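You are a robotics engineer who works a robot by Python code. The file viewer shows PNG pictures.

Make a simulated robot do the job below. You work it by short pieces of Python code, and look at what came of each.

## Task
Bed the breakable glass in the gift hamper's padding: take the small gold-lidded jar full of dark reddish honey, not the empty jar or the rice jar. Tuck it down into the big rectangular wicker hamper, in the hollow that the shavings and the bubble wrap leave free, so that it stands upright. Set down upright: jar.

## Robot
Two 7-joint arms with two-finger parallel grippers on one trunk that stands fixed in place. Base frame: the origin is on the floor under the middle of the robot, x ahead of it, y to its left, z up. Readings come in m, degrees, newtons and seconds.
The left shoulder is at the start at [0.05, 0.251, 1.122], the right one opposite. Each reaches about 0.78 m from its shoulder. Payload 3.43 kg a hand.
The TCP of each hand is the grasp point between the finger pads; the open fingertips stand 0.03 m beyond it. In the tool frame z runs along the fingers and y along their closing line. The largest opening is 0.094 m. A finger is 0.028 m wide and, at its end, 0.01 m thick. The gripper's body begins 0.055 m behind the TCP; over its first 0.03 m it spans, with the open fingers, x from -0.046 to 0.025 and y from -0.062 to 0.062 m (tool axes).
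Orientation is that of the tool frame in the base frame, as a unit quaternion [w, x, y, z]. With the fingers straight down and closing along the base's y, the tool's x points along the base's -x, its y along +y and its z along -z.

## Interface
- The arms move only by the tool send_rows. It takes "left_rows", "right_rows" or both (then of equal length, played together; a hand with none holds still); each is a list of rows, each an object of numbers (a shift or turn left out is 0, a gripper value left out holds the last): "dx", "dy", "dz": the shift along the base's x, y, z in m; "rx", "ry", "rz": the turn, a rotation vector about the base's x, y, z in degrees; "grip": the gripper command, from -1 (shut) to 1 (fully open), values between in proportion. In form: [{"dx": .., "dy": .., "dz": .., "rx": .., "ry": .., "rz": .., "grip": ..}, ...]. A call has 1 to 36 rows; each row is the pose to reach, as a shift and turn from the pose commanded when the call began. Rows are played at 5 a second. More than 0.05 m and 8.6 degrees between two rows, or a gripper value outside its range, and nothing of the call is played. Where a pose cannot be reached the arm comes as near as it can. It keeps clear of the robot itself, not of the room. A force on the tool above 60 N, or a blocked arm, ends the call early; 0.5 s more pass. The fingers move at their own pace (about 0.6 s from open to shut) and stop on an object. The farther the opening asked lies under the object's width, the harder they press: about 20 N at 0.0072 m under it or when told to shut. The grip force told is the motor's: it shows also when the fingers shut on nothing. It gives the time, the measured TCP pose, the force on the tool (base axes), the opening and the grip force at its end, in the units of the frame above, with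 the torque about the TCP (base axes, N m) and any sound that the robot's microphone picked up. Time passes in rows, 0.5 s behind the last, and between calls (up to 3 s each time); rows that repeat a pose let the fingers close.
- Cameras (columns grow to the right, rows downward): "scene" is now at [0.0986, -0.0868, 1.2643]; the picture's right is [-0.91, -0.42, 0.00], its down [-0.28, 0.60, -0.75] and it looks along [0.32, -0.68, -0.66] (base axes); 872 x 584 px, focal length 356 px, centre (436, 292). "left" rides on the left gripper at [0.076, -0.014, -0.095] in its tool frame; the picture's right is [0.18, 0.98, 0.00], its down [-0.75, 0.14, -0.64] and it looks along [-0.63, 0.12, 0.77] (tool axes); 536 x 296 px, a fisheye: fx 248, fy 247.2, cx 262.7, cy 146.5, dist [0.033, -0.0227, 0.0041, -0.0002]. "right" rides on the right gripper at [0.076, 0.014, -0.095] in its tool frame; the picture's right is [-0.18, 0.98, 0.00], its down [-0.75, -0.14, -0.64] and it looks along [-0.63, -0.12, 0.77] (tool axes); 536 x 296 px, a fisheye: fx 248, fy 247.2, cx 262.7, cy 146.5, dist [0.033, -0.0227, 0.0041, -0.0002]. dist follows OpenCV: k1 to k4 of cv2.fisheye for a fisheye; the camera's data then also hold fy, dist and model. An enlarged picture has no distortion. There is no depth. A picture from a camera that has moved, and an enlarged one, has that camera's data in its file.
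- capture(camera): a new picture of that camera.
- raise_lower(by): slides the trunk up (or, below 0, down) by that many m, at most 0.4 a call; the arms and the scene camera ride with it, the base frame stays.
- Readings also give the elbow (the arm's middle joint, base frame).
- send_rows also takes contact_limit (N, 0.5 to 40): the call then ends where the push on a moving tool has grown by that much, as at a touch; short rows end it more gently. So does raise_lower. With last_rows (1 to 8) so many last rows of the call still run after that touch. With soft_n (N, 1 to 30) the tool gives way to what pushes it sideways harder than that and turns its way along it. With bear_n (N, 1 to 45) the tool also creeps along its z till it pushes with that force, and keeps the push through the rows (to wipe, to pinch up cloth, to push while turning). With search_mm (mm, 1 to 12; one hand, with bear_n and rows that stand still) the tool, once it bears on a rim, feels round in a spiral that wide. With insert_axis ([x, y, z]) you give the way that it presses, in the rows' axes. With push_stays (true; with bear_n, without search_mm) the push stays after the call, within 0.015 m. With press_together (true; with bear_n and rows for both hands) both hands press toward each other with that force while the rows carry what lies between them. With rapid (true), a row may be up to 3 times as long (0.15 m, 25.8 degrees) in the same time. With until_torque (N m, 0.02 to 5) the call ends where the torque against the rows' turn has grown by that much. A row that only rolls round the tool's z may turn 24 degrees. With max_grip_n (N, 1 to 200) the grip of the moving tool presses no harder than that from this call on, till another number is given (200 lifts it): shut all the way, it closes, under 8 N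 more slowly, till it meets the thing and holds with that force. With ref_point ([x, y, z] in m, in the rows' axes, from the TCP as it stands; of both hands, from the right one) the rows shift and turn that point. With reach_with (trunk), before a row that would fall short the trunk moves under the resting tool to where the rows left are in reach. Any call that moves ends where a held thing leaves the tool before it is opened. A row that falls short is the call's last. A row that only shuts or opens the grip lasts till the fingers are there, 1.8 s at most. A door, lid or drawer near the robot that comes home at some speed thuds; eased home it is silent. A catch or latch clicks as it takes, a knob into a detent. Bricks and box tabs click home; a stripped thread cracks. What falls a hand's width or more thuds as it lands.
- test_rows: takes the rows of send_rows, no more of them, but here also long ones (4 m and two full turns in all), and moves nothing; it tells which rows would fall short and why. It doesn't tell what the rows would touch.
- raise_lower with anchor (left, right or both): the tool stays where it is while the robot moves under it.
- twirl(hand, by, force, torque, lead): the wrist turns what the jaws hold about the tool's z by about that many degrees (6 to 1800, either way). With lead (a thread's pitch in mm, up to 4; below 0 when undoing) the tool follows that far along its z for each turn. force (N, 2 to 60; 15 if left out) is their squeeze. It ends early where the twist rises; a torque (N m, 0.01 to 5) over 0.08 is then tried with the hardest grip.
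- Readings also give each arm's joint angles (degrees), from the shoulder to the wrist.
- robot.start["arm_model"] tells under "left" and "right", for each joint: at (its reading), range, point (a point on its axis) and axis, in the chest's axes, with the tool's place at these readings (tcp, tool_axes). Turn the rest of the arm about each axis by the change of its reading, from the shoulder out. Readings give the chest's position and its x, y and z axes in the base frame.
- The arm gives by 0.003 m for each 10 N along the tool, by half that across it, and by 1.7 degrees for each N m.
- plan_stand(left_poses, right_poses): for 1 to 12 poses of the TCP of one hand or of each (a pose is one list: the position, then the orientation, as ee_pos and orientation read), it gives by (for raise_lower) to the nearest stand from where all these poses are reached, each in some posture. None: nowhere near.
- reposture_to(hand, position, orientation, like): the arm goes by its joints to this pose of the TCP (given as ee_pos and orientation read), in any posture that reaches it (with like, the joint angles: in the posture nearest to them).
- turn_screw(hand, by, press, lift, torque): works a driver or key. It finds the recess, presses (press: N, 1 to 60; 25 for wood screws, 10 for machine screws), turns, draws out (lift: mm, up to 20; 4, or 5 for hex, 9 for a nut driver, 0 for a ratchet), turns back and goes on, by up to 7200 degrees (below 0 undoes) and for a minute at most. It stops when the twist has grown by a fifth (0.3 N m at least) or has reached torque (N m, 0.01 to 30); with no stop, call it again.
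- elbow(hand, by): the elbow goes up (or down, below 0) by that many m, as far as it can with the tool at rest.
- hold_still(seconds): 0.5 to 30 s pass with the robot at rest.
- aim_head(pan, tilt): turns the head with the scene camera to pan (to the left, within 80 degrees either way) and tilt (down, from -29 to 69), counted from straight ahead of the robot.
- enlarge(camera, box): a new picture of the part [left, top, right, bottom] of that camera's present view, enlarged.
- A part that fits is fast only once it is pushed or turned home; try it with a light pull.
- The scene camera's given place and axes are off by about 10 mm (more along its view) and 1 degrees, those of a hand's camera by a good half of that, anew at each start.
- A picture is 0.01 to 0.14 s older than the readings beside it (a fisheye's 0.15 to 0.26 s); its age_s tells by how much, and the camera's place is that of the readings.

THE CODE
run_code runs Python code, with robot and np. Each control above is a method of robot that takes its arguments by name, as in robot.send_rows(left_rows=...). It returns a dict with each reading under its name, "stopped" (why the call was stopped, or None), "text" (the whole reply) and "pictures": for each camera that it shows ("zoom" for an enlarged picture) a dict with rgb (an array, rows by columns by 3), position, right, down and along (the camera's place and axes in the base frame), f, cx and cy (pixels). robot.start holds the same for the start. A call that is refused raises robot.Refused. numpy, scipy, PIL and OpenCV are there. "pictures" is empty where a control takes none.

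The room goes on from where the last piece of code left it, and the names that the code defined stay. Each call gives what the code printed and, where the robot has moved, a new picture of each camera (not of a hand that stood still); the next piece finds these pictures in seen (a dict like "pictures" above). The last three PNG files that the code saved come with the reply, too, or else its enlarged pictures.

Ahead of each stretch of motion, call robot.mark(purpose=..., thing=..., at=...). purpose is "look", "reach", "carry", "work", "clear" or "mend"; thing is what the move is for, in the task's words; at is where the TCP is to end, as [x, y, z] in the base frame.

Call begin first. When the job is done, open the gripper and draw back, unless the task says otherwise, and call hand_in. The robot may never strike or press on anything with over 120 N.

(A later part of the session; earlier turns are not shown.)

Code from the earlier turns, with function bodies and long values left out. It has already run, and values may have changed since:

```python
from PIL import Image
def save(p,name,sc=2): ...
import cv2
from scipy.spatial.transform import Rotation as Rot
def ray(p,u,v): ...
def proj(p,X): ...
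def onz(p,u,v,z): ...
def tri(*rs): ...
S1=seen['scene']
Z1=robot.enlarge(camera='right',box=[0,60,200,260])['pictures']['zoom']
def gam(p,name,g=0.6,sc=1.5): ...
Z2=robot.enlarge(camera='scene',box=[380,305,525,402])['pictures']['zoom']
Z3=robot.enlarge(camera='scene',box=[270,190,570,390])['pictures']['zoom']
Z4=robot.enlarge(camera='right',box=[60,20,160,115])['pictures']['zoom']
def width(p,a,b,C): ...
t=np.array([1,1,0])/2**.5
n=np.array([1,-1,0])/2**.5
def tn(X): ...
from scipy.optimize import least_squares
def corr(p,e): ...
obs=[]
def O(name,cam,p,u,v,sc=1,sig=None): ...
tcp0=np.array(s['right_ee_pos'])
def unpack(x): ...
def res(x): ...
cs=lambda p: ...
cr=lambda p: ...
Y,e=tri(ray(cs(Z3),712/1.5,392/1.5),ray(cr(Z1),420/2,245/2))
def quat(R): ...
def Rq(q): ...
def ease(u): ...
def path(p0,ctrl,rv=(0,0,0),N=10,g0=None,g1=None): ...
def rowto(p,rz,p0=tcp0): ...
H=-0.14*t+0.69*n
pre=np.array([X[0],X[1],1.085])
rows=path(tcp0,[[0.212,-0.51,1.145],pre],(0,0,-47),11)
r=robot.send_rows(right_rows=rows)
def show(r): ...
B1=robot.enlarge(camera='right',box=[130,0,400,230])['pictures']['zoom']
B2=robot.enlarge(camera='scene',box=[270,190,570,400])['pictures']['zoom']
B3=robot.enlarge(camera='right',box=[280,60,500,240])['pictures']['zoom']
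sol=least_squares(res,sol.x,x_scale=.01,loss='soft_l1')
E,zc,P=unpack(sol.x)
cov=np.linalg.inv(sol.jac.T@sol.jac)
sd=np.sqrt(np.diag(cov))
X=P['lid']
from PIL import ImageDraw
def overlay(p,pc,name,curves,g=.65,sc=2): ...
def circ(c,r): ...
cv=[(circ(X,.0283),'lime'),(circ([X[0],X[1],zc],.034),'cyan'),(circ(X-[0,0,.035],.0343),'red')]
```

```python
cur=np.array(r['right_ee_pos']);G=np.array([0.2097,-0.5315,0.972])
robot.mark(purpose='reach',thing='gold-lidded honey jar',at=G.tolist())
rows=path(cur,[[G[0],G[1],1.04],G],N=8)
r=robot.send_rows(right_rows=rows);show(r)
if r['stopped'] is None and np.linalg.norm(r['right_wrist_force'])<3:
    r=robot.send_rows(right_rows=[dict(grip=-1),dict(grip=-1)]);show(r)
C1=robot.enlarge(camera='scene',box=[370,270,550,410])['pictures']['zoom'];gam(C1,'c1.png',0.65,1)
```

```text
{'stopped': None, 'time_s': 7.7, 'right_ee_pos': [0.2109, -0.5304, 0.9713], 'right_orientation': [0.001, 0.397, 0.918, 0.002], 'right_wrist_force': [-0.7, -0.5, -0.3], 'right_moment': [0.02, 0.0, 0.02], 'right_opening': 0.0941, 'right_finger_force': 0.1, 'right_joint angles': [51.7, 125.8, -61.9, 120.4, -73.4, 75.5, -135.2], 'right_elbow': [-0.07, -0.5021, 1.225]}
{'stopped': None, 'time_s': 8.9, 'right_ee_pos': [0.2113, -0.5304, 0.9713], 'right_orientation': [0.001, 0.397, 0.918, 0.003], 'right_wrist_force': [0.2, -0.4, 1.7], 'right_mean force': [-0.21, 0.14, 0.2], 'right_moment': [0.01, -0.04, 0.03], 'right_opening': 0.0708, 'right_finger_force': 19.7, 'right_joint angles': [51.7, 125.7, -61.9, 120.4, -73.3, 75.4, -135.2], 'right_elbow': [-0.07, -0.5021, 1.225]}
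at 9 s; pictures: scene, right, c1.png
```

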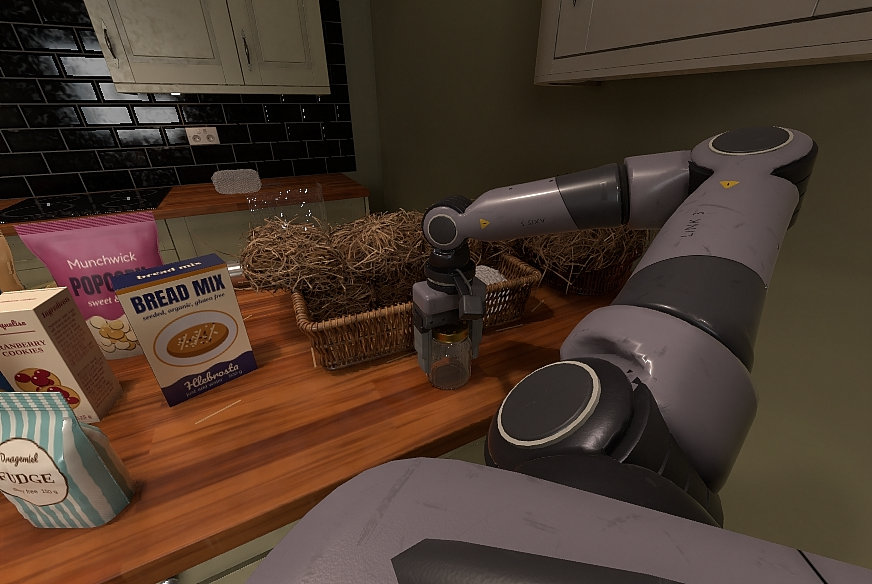

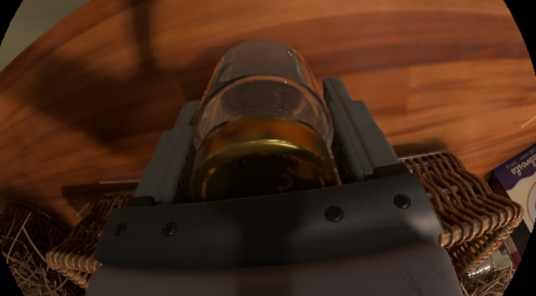

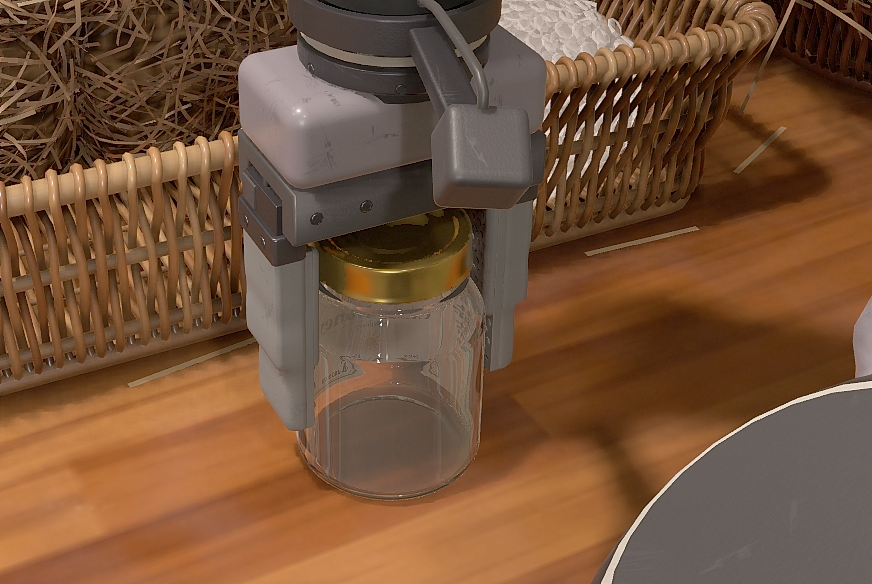

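```python
cur=np.array(r['right_ee_pos']);zg=cur[2]
W=-0.20*t+0.635*n+[0,0,1.13]
rows=path(cur,[cur+[0,0,.12],cur+[0,0,.185],cur+[0,0,.17]+0.04*n,W],N=14)
for q in rows:print(tn(cur+[q['dx'],q['dy'],q['dz']])+[0,.036,-.068],end=' ')
robot.mark(purpose='carry',thing='honey jar to the hollow in the hamper',at=(-0.18*t+0.675*n+[0,0,.985]).tolist())
r=robot.send_rows(right_rows=rows);show(r)
D1=robot.enlarge(camera='right',box=[130,0,480,240])['pictures']['zoom'];gam(D1,'d1.png',0.55,2)
D2=robot.enlarge(camera='scene',box=[260,170,560,390])['pictures']['zoom'];gam(D2,'d2.png',0.6,1.5)
```

```text
[-0.2256  0.5605  0.9102] [-0.2256  0.5605  0.9289] [-0.2256  0.5607  0.9552] [-0.2256  0.5616  0.9849] [-0.2255  0.5641  1.0135] [-0.225   0.569   1.0376] [-0.224   0.5774  1.0551] [-0.2222  0.5895  1.0654] [-0.2192  0.6049  1.0696] [-0.215   0.6225  1.0694] [-0.2101  0.6403  1.0671] [-0.2052  0.6559  1.0645] [-0.2015  0.6669  1.0627] [-0.2    0.671  1.062] {'stopped': None, 'time_s': 12.1, 'right_ee_pos': [0.3072, -0.5918, 1.1299], 'right_orientation': [0.001, 0.398, 0.917, 0.002], 'right_wrist_force': [-0.2, -0.3, -2.8], 'right_moment': [0.02, -0.04, 0.03], 'right_opening': 0.0708, 'right_finger_force': 19.5, 'right_joint angles': [14.2, 119.0, -10.0, 81.4, -62.6, 99.3, -145.7], 'right_elbow': [0.0334, -0.512, 1.2651]}
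at 12 s; pictures: scene, right, d1.png, d2.png
```

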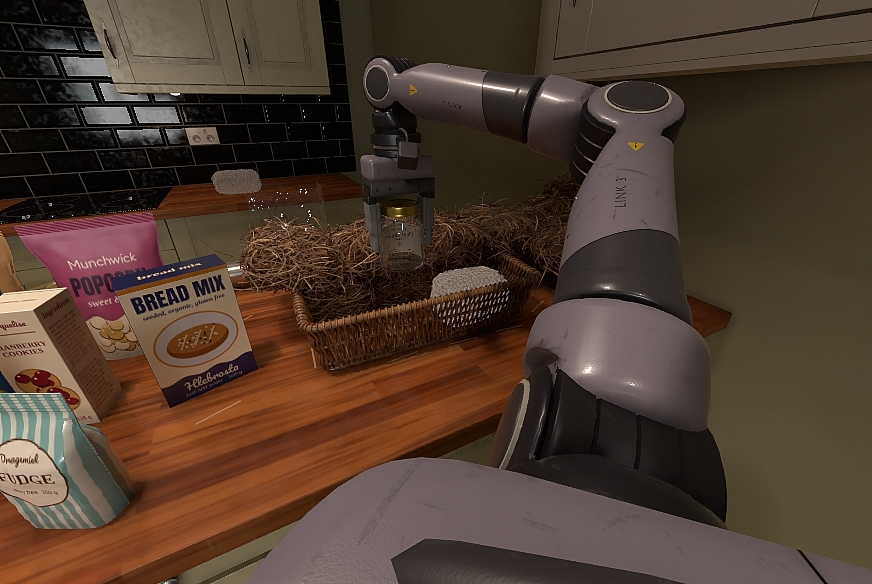

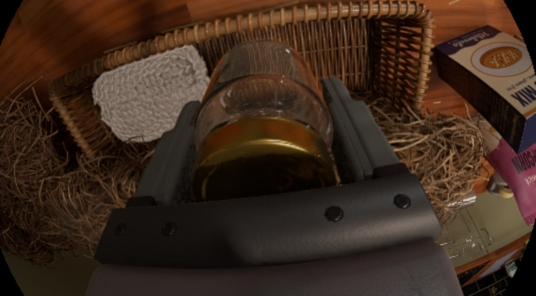

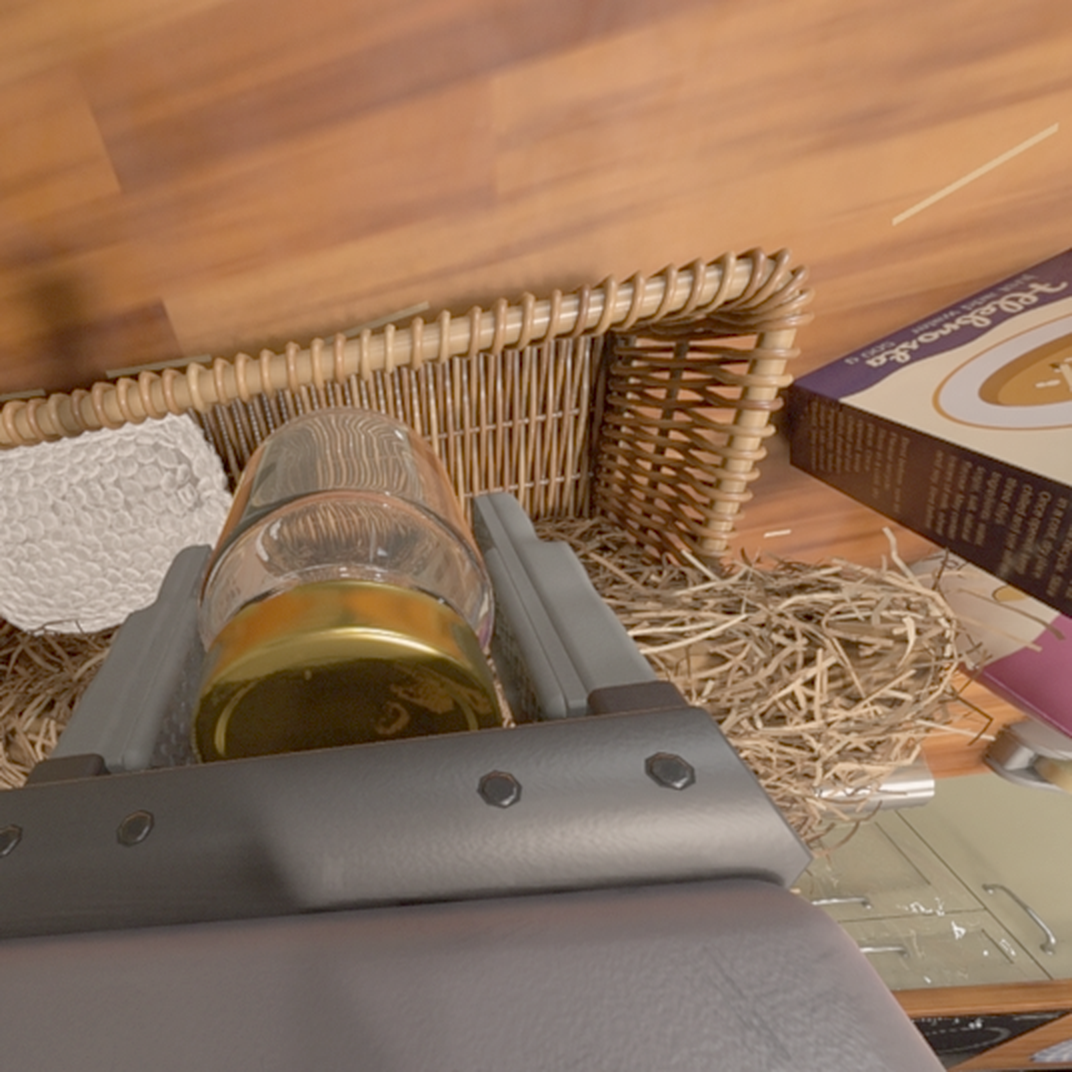

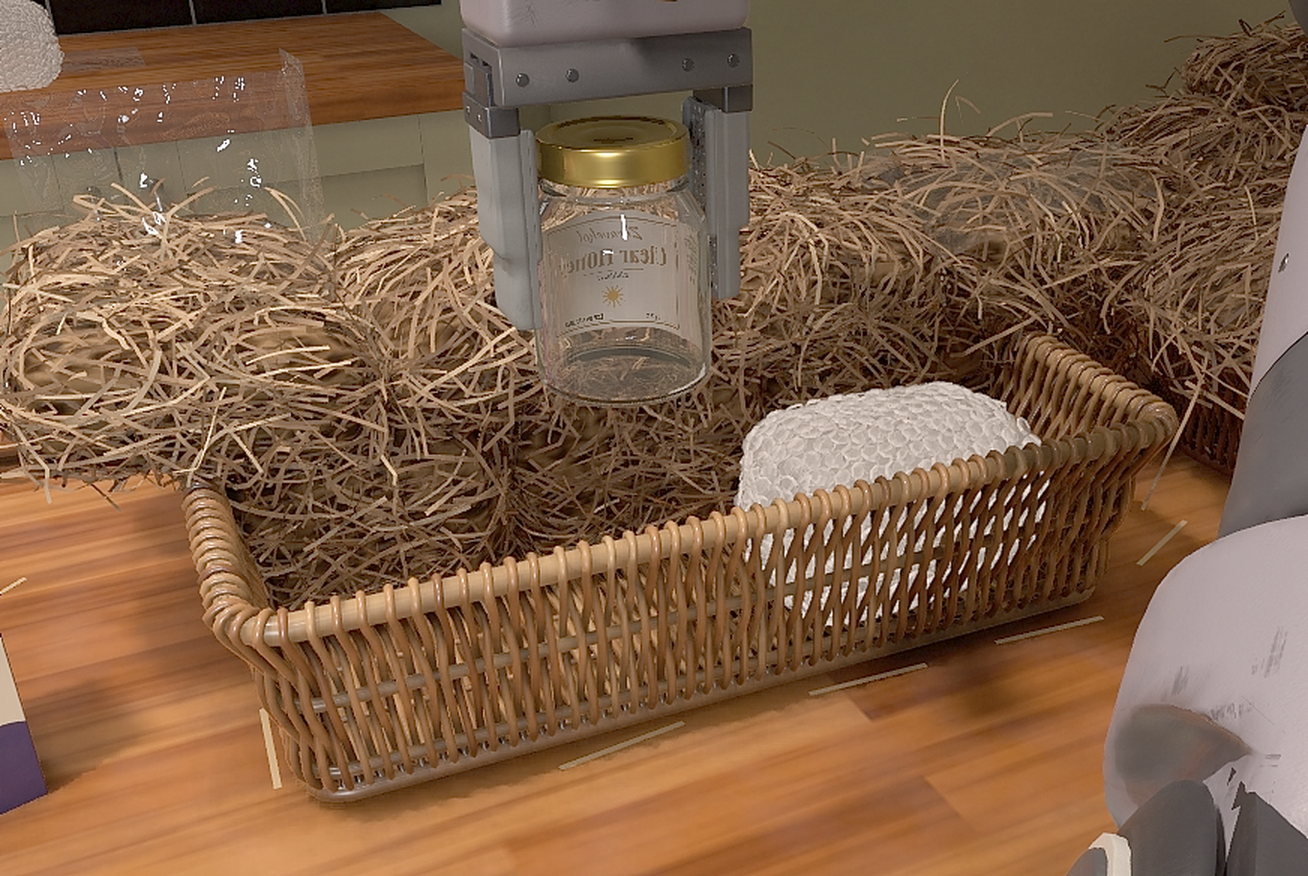

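```python
def ortho(p,pc,z,t0=-0.36,t1=0.0,n0=0.56,n1=0.82,k=3000):
    T,N_=np.meshgrid(np.arange(t1,t0,-1/k),np.arange(n1,n0,-1/k))
    Q=T[...,None]*t+N_[...,None]*n+[0,0,z]-pc['position']
    a=Q@pc['along'];u=pc['cx']+pc['f']*(Q@pc['right'])/a;v=pc['cy']+pc['f']*(Q@pc['down'])/a
    img=cv2.remap((255*(p['rgb']/255.)**.55).astype(np.uint8),u.astype(np.float32),v.astype(np.float32),cv2.INTER_CUBIC)
    im=Image.fromarray(img);d=ImageDraw.Draw(im)
    for x in np.arange(-.35,0,.05):d.line([((t1-x)*k,0),((t1-x)*k,im.height)],fill='cyan');d.text(((t1-x)*k+2,2),'%.2f'%x,fill='yellow')
    for y in np.arange(.6,.82,.05):d.line([(0,(n1-y)*k),(im.width,(n1-y)*k)],fill='cyan');d.text((2,(n1-y)*k+2),'%.2f'%y,fill='yellow')
    return im
ortho(D1,cr(D1),.915).save('o1.png');ortho(D1,cr(D1),1.0).save('o2.png')
D3=robot.enlarge(camera='right',box=[430,60,536,260])['pictures']['zoom'];gam(D3,'d3.png',0.6,2)
print('rim corner',[tn(q) for q in [tri(ray(cr(D1),790/2,285/2),ray(cr(B3),680/2,475/2))[0]]])
print('rim meets shavings',tn(tri(ray(cr(D1),712/2,552/2),ray(cs(D2),200/1.5,487/1.5))[0]))
```

```text
rim corner [array([-0.0363,  0.6126,  1.0136])]
rim meets shavings [-0.0365  0.72    1.0156]
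at 12 s; pictures: o1.png, o2.png, d3.png
```

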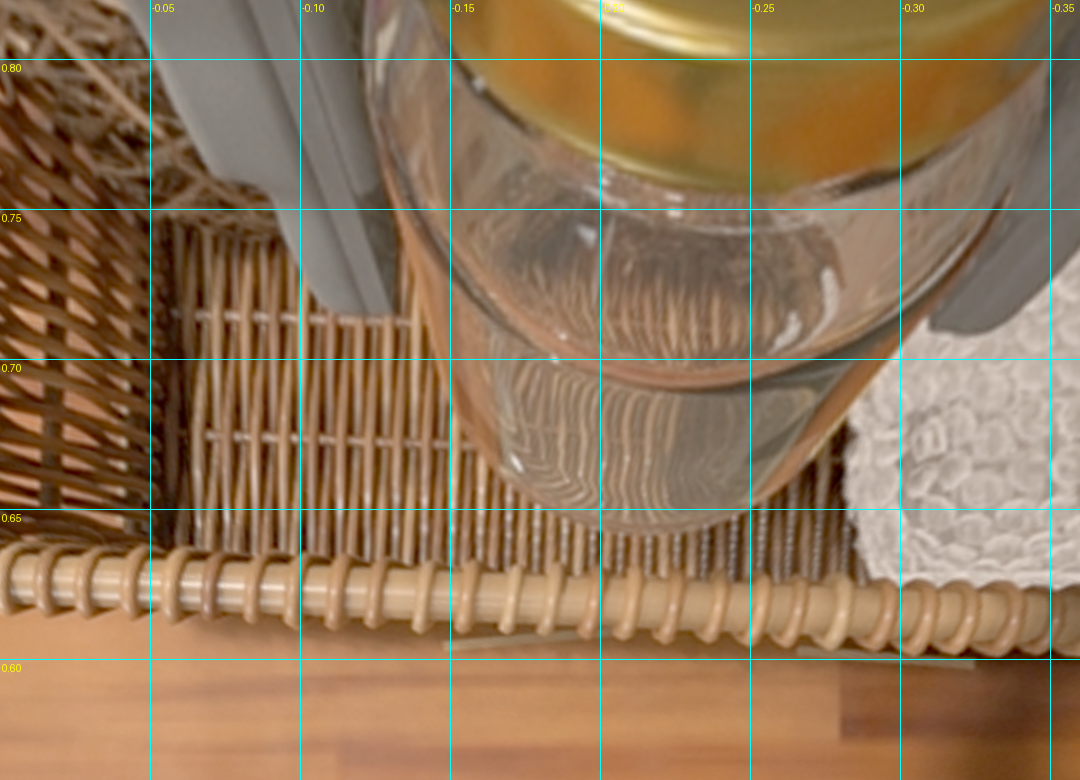

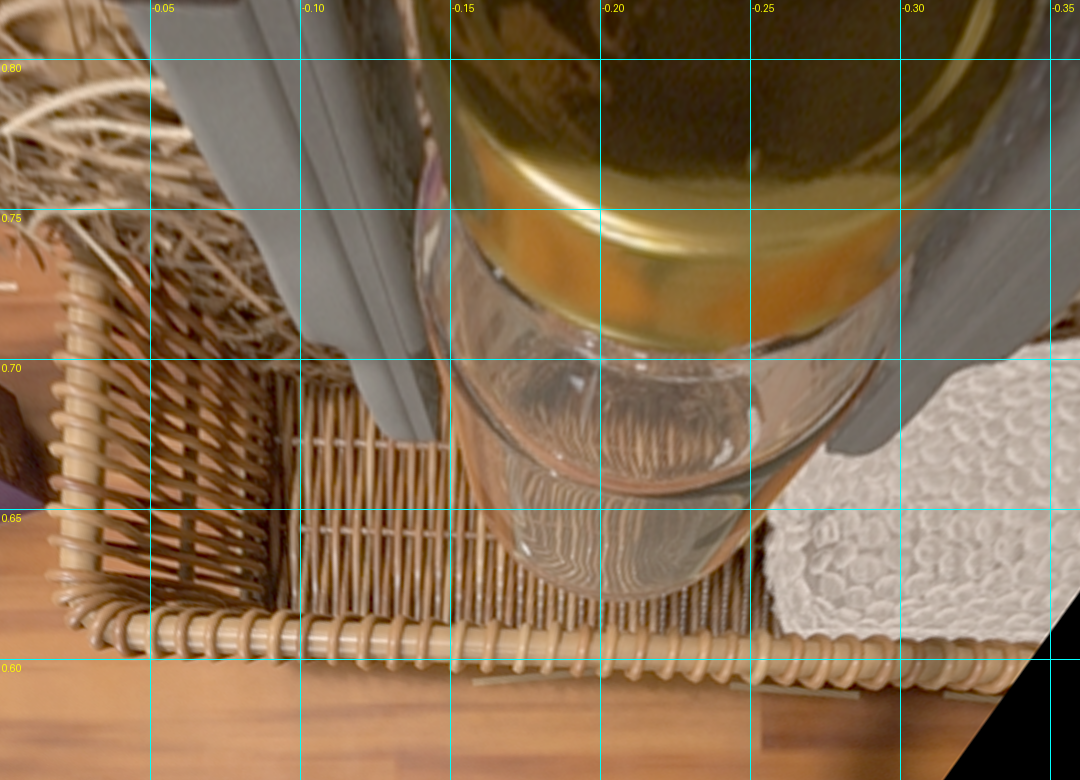

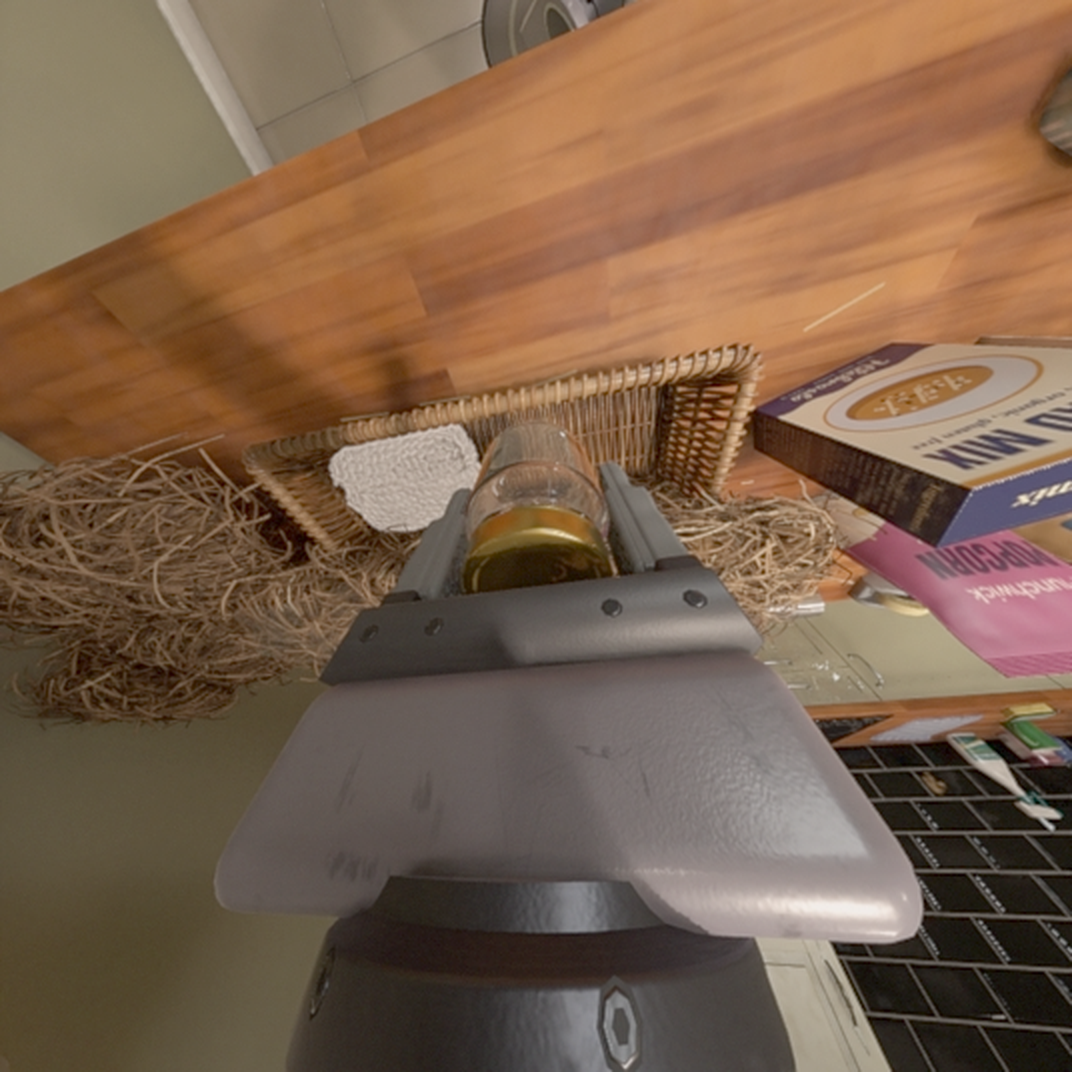

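```python
cur=np.array(r['right_ee_pos'])
H=-0.18*t+0.676*n
robot.mark(purpose='carry',thing='honey jar down into the hollow in the hamper',at=(H+[0,0,.982]).tolist())
rows=path(cur,[H+[0,0,1.13],H+[0,0,1.10],H+[0,0,1.035]],N=10)
r=robot.send_rows(right_rows=rows);show(r)
f=np.array(r['right_wrist_force'])
if r['stopped'] is None and np.linalg.norm(f[:2])<2 and f[2]<-1:
    cur=np.array(r['right_ee_pos']);d=H-cur
    rows=[dict(dx=float(d[0]*min(1,i/4)),dy=float(d[1]*min(1,i/4)),dz=-0.004*i) for i in range(1,18)]
    r=robot.send_rows(right_rows=rows,contact_limit=3.0);show(r);print(r['text'][:300])
print(tn(np.array(r['right_ee_pos'])),r['right_ee_pos'][2]-zg)
F1=robot.enlarge(camera='right',box=[100,0,440,240])['pictures']['zoom'];gam(F1,'f1.png',0.55,2)
F2=robot.enlarge(camera='scene',box=[280,200,520,380])['pictures']['zoom'];gam(F2,'f2.png',0.6,1.5)
```

```text
{'stopped': None, 'time_s': 14.6, 'right_ee_pos': [0.3503, -0.6033, 1.0348], 'right_orientation': [0.001, 0.398, 0.918, 0.002], 'right_wrist_force': [-0.2, -0.1, -2.3], 'right_moment': [-0.04, -0.01, -0.02], 'right_opening': 0.0708, 'right_finger_force': 20.0, 'right_joint angles': [-1.0, 112.1, -6.3, 80.1, -66.7, 87.0, -144.8], 'right_elbow': [0.072, -0.5287, 1.2314]}
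{'stopped': "stopped in row 16 (right hand): the force on the tool changed by as much as was asked; the commanded pose now lies on the row's line, as far along as the tool got", 'time_s': 18.2, 'right_ee_pos': [0.3505, -0.6063, 0.9809], 'right_orientation': [0.001, 0.398, 0.918, 0.002], 'right_wrist_force': [-0.5, -0.6, -1.9], 'right_moment': [-0.03, -0.02, -0.03], 'right_opening': 0.0708, 'right_finger_force': 20.0, 'right_joint angles': [-2.0, 107.7, -9.7, 82.3, -70.5, 81.1, -143.6], 'right_elbow': [0.0739, -0.5369, 1.2087]}
time_s: 18.2
left_ee_pos: [0.3399, -0.0285, 1.1847]
left_orientation: [-0.001, -0.001, 1.0, -0.001]
left_wrist_force: [-0.1, 0.8, -0.3]
left_moment: [0.01, -0.01, 0.0]
left_opening: 0.094
left_finger_force: 0.1
left_joint angles: [116.7, 0.7, -71.5, 79.6, -65.2, 111.3, -91.8]
left_elbow: [0.3141, 0.
[-0.1809  0.6766  0.9809] 0.009599999999999942
at 19 s; pictures: scene, right, f1.png, f2.png
```

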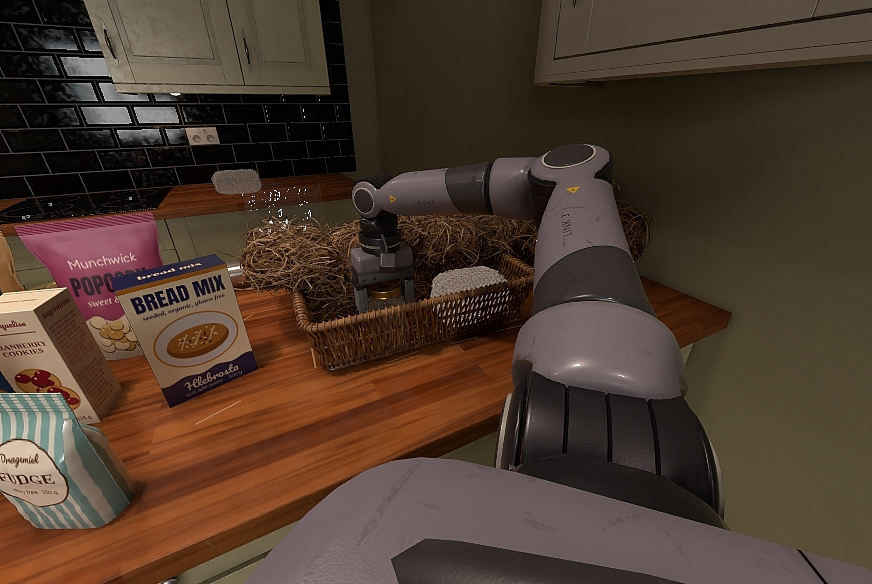

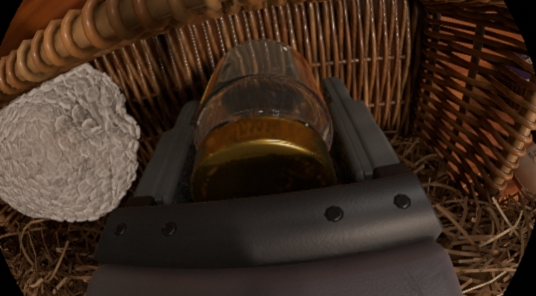

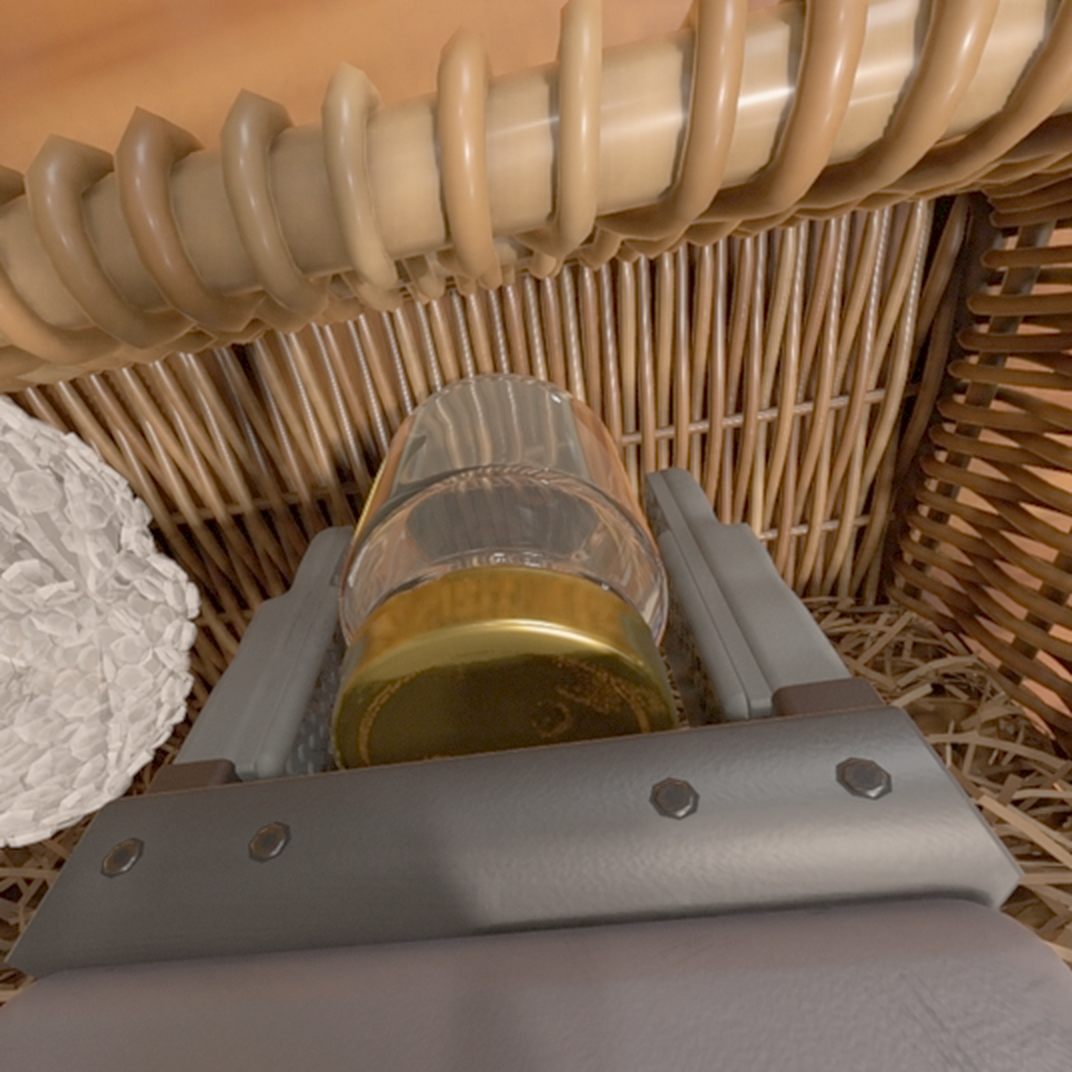

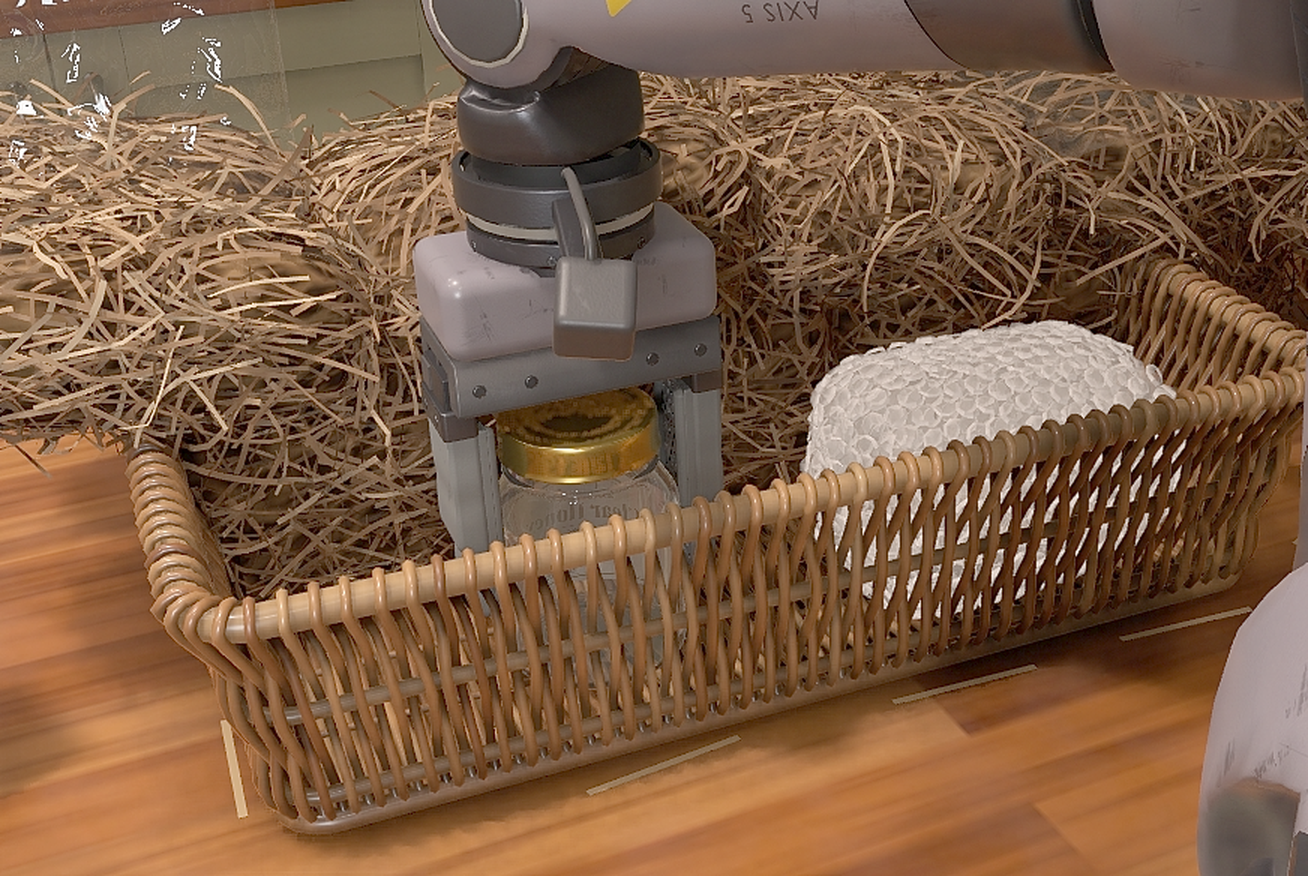

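```python
r=robot.send_rows(right_rows=[dict(dz=-0.0012)]);show(r)
cur=np.array(r['right_ee_pos'])
END=-0.18*t+0.62*n+[0,0,1.16]
if r['right_wrist_force'][2]>-1.2:
    robot.mark(purpose='clear',thing='honey jar in the hamper',at=END.tolist())
    r=robot.send_rows(right_rows=[dict(grip=1)]);show(r)
    if r['right_opening']>0.088:
        rows=path(cur,[cur+[0,0,.10],cur+[0,0,.17],END],N=11)
        r=robot.send_rows(right_rows=rows);show(r)
print([l for l in r['text'].splitlines() if 'sound' in l.lower()])
G1=robot.enlarge(camera='right',box=[150,0,400,190])['pictures']['zoom'];gam(G1,'g1.png',0.55,2)
G2=robot.enlarge(camera='scene',box=[280,200,520,380])['pictures']['zoom'];gam(G2,'g2.png',0.6,1.5)
```

```text
{'stopped': None, 'time_s': 18.9, 'right_ee_pos': [0.3506, -0.6064, 0.9807], 'right_orientation': [0.001, 0.398, 0.918, 0.002], 'right_wrist_force': [0.0, -0.3, -0.3], 'right_moment': [-0.03, 0.0, 0.01], 'right_opening': 0.0708, 'right_finger_force': 19.4, 'right_joint angles': [-2.0, 107.6, -9.7, 82.3, -70.6, 81.1, -143.6], 'right_elbow': [0.0739, -0.5369, 1.2087]}
{'stopped': None, 'time_s': 19.4, 'right_ee_pos': [0.3514, -0.6062, 0.9797], 'right_orientation': [0.002, 0.398, 0.918, 0.001], 'right_wrist_force': [-0.8, 1.5, -0.2], 'right_mean force': [-0.18, 0.12, -0.08], 'right_moment': [-0.02, -0.02, -0.02], 'right_opening': 0.0938, 'right_finger_force': 0.0, 'right_joint angles': [-2.1, 107.6, -9.7, 82.3, -70.7, 81.0, -143.6], 'right_elbow': [0.0739, -0.5369, 1.2087]}
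{'stopped': None, 'time_s': 22.1, 'right_ee_pos': [0.3114, -0.5653, 1.1602], 'right_orientation': [0.001, 0.398, 0.918, 0.001], 'right_wrist_force': [-0.4, -1.0, 0.5], 'right_moment': [-0.01, 0.03, 0.07], 'right_opening': 0.0938, 'right_finger_force': 0.2, 'right_joint angles': [12.0, 121.2, -3.6, 82.4, -60.3, 102.7, -141.7], 'right_elbow': [0.0395, -0.5084, 1.2762]}
[]
at 22 s; pictures: scene, right, g1.png, g2.png
```

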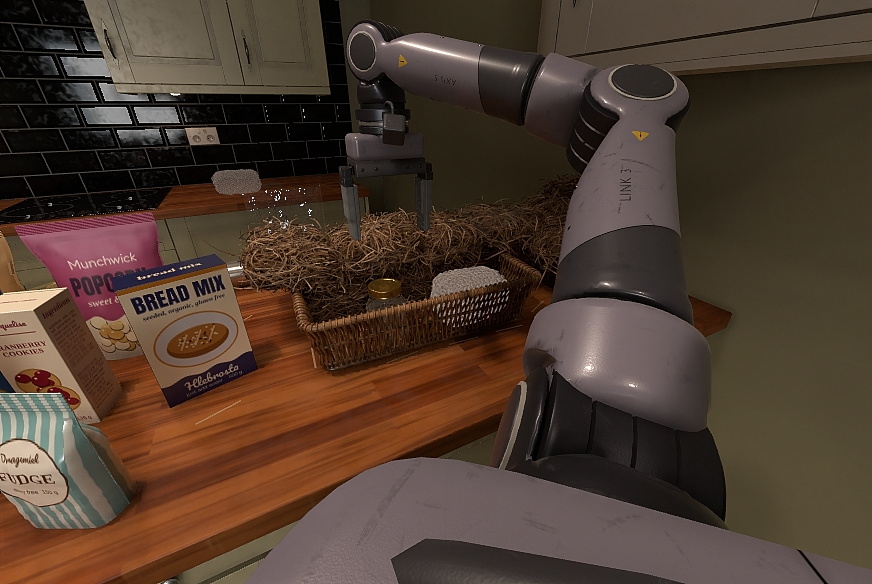

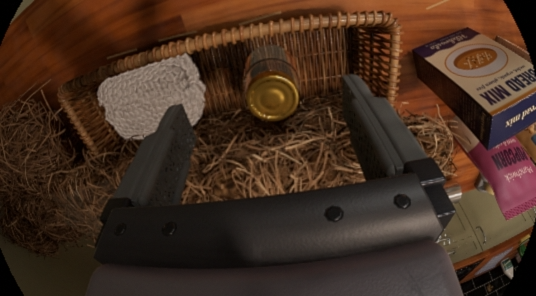

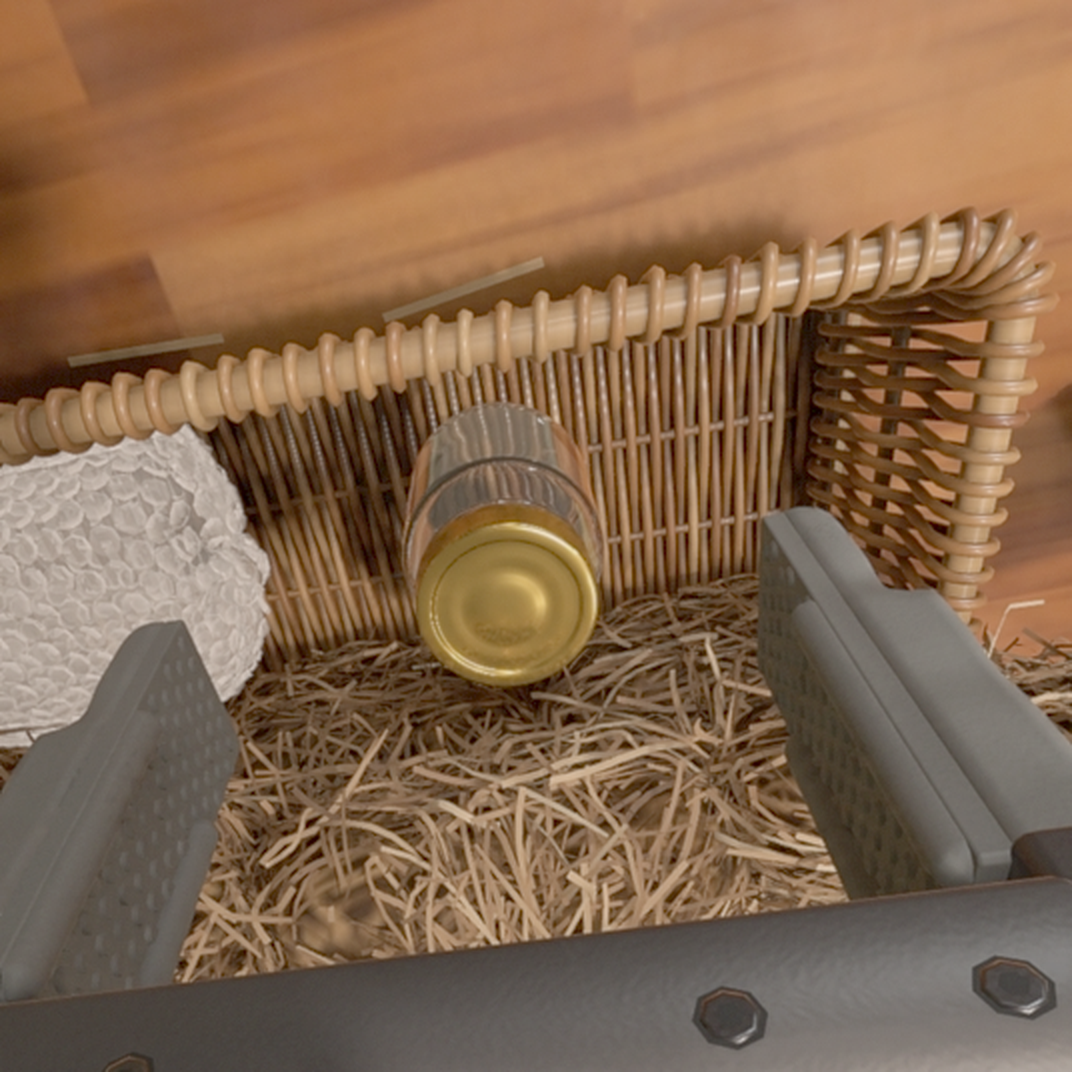

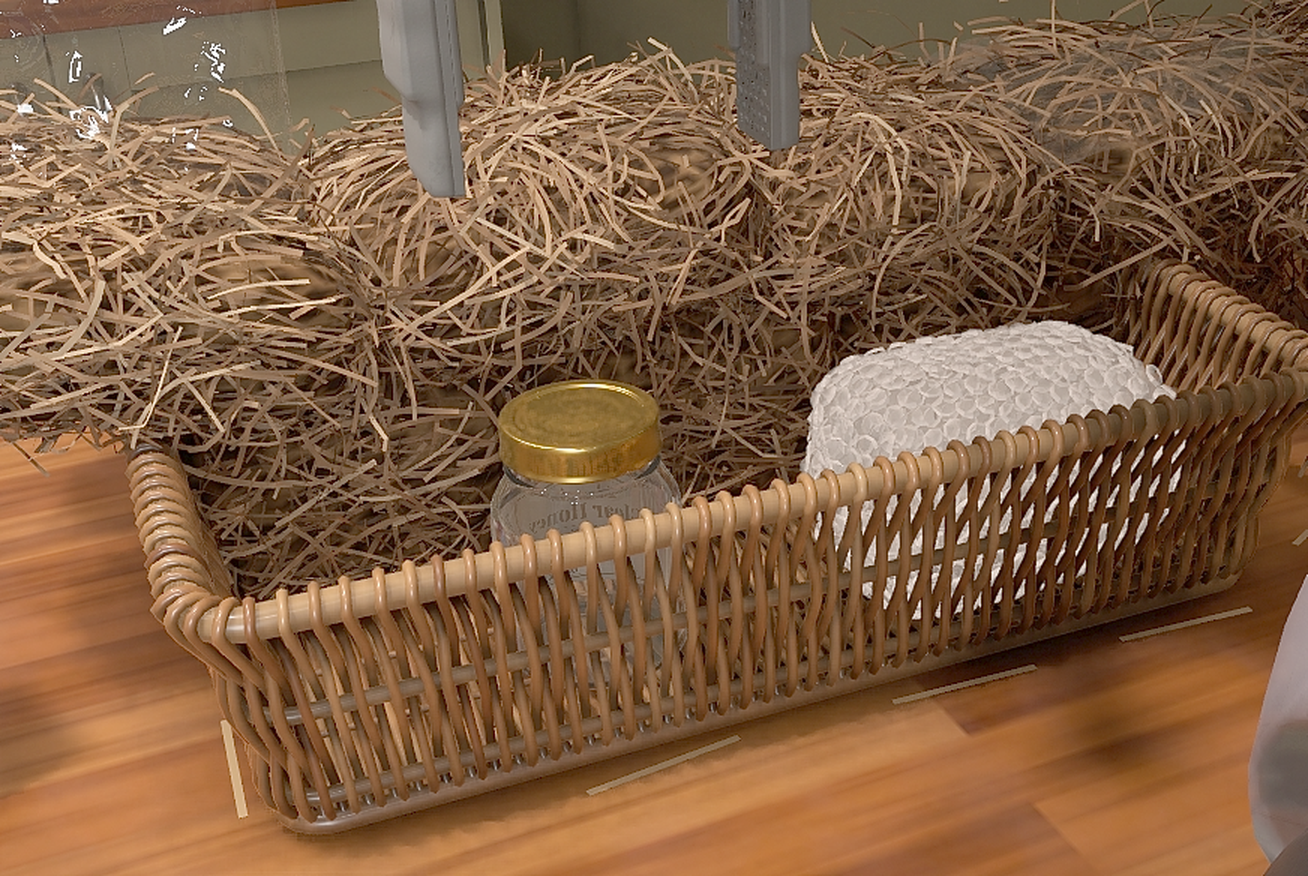

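Request:
hand_in()

```text
Handed in.
```

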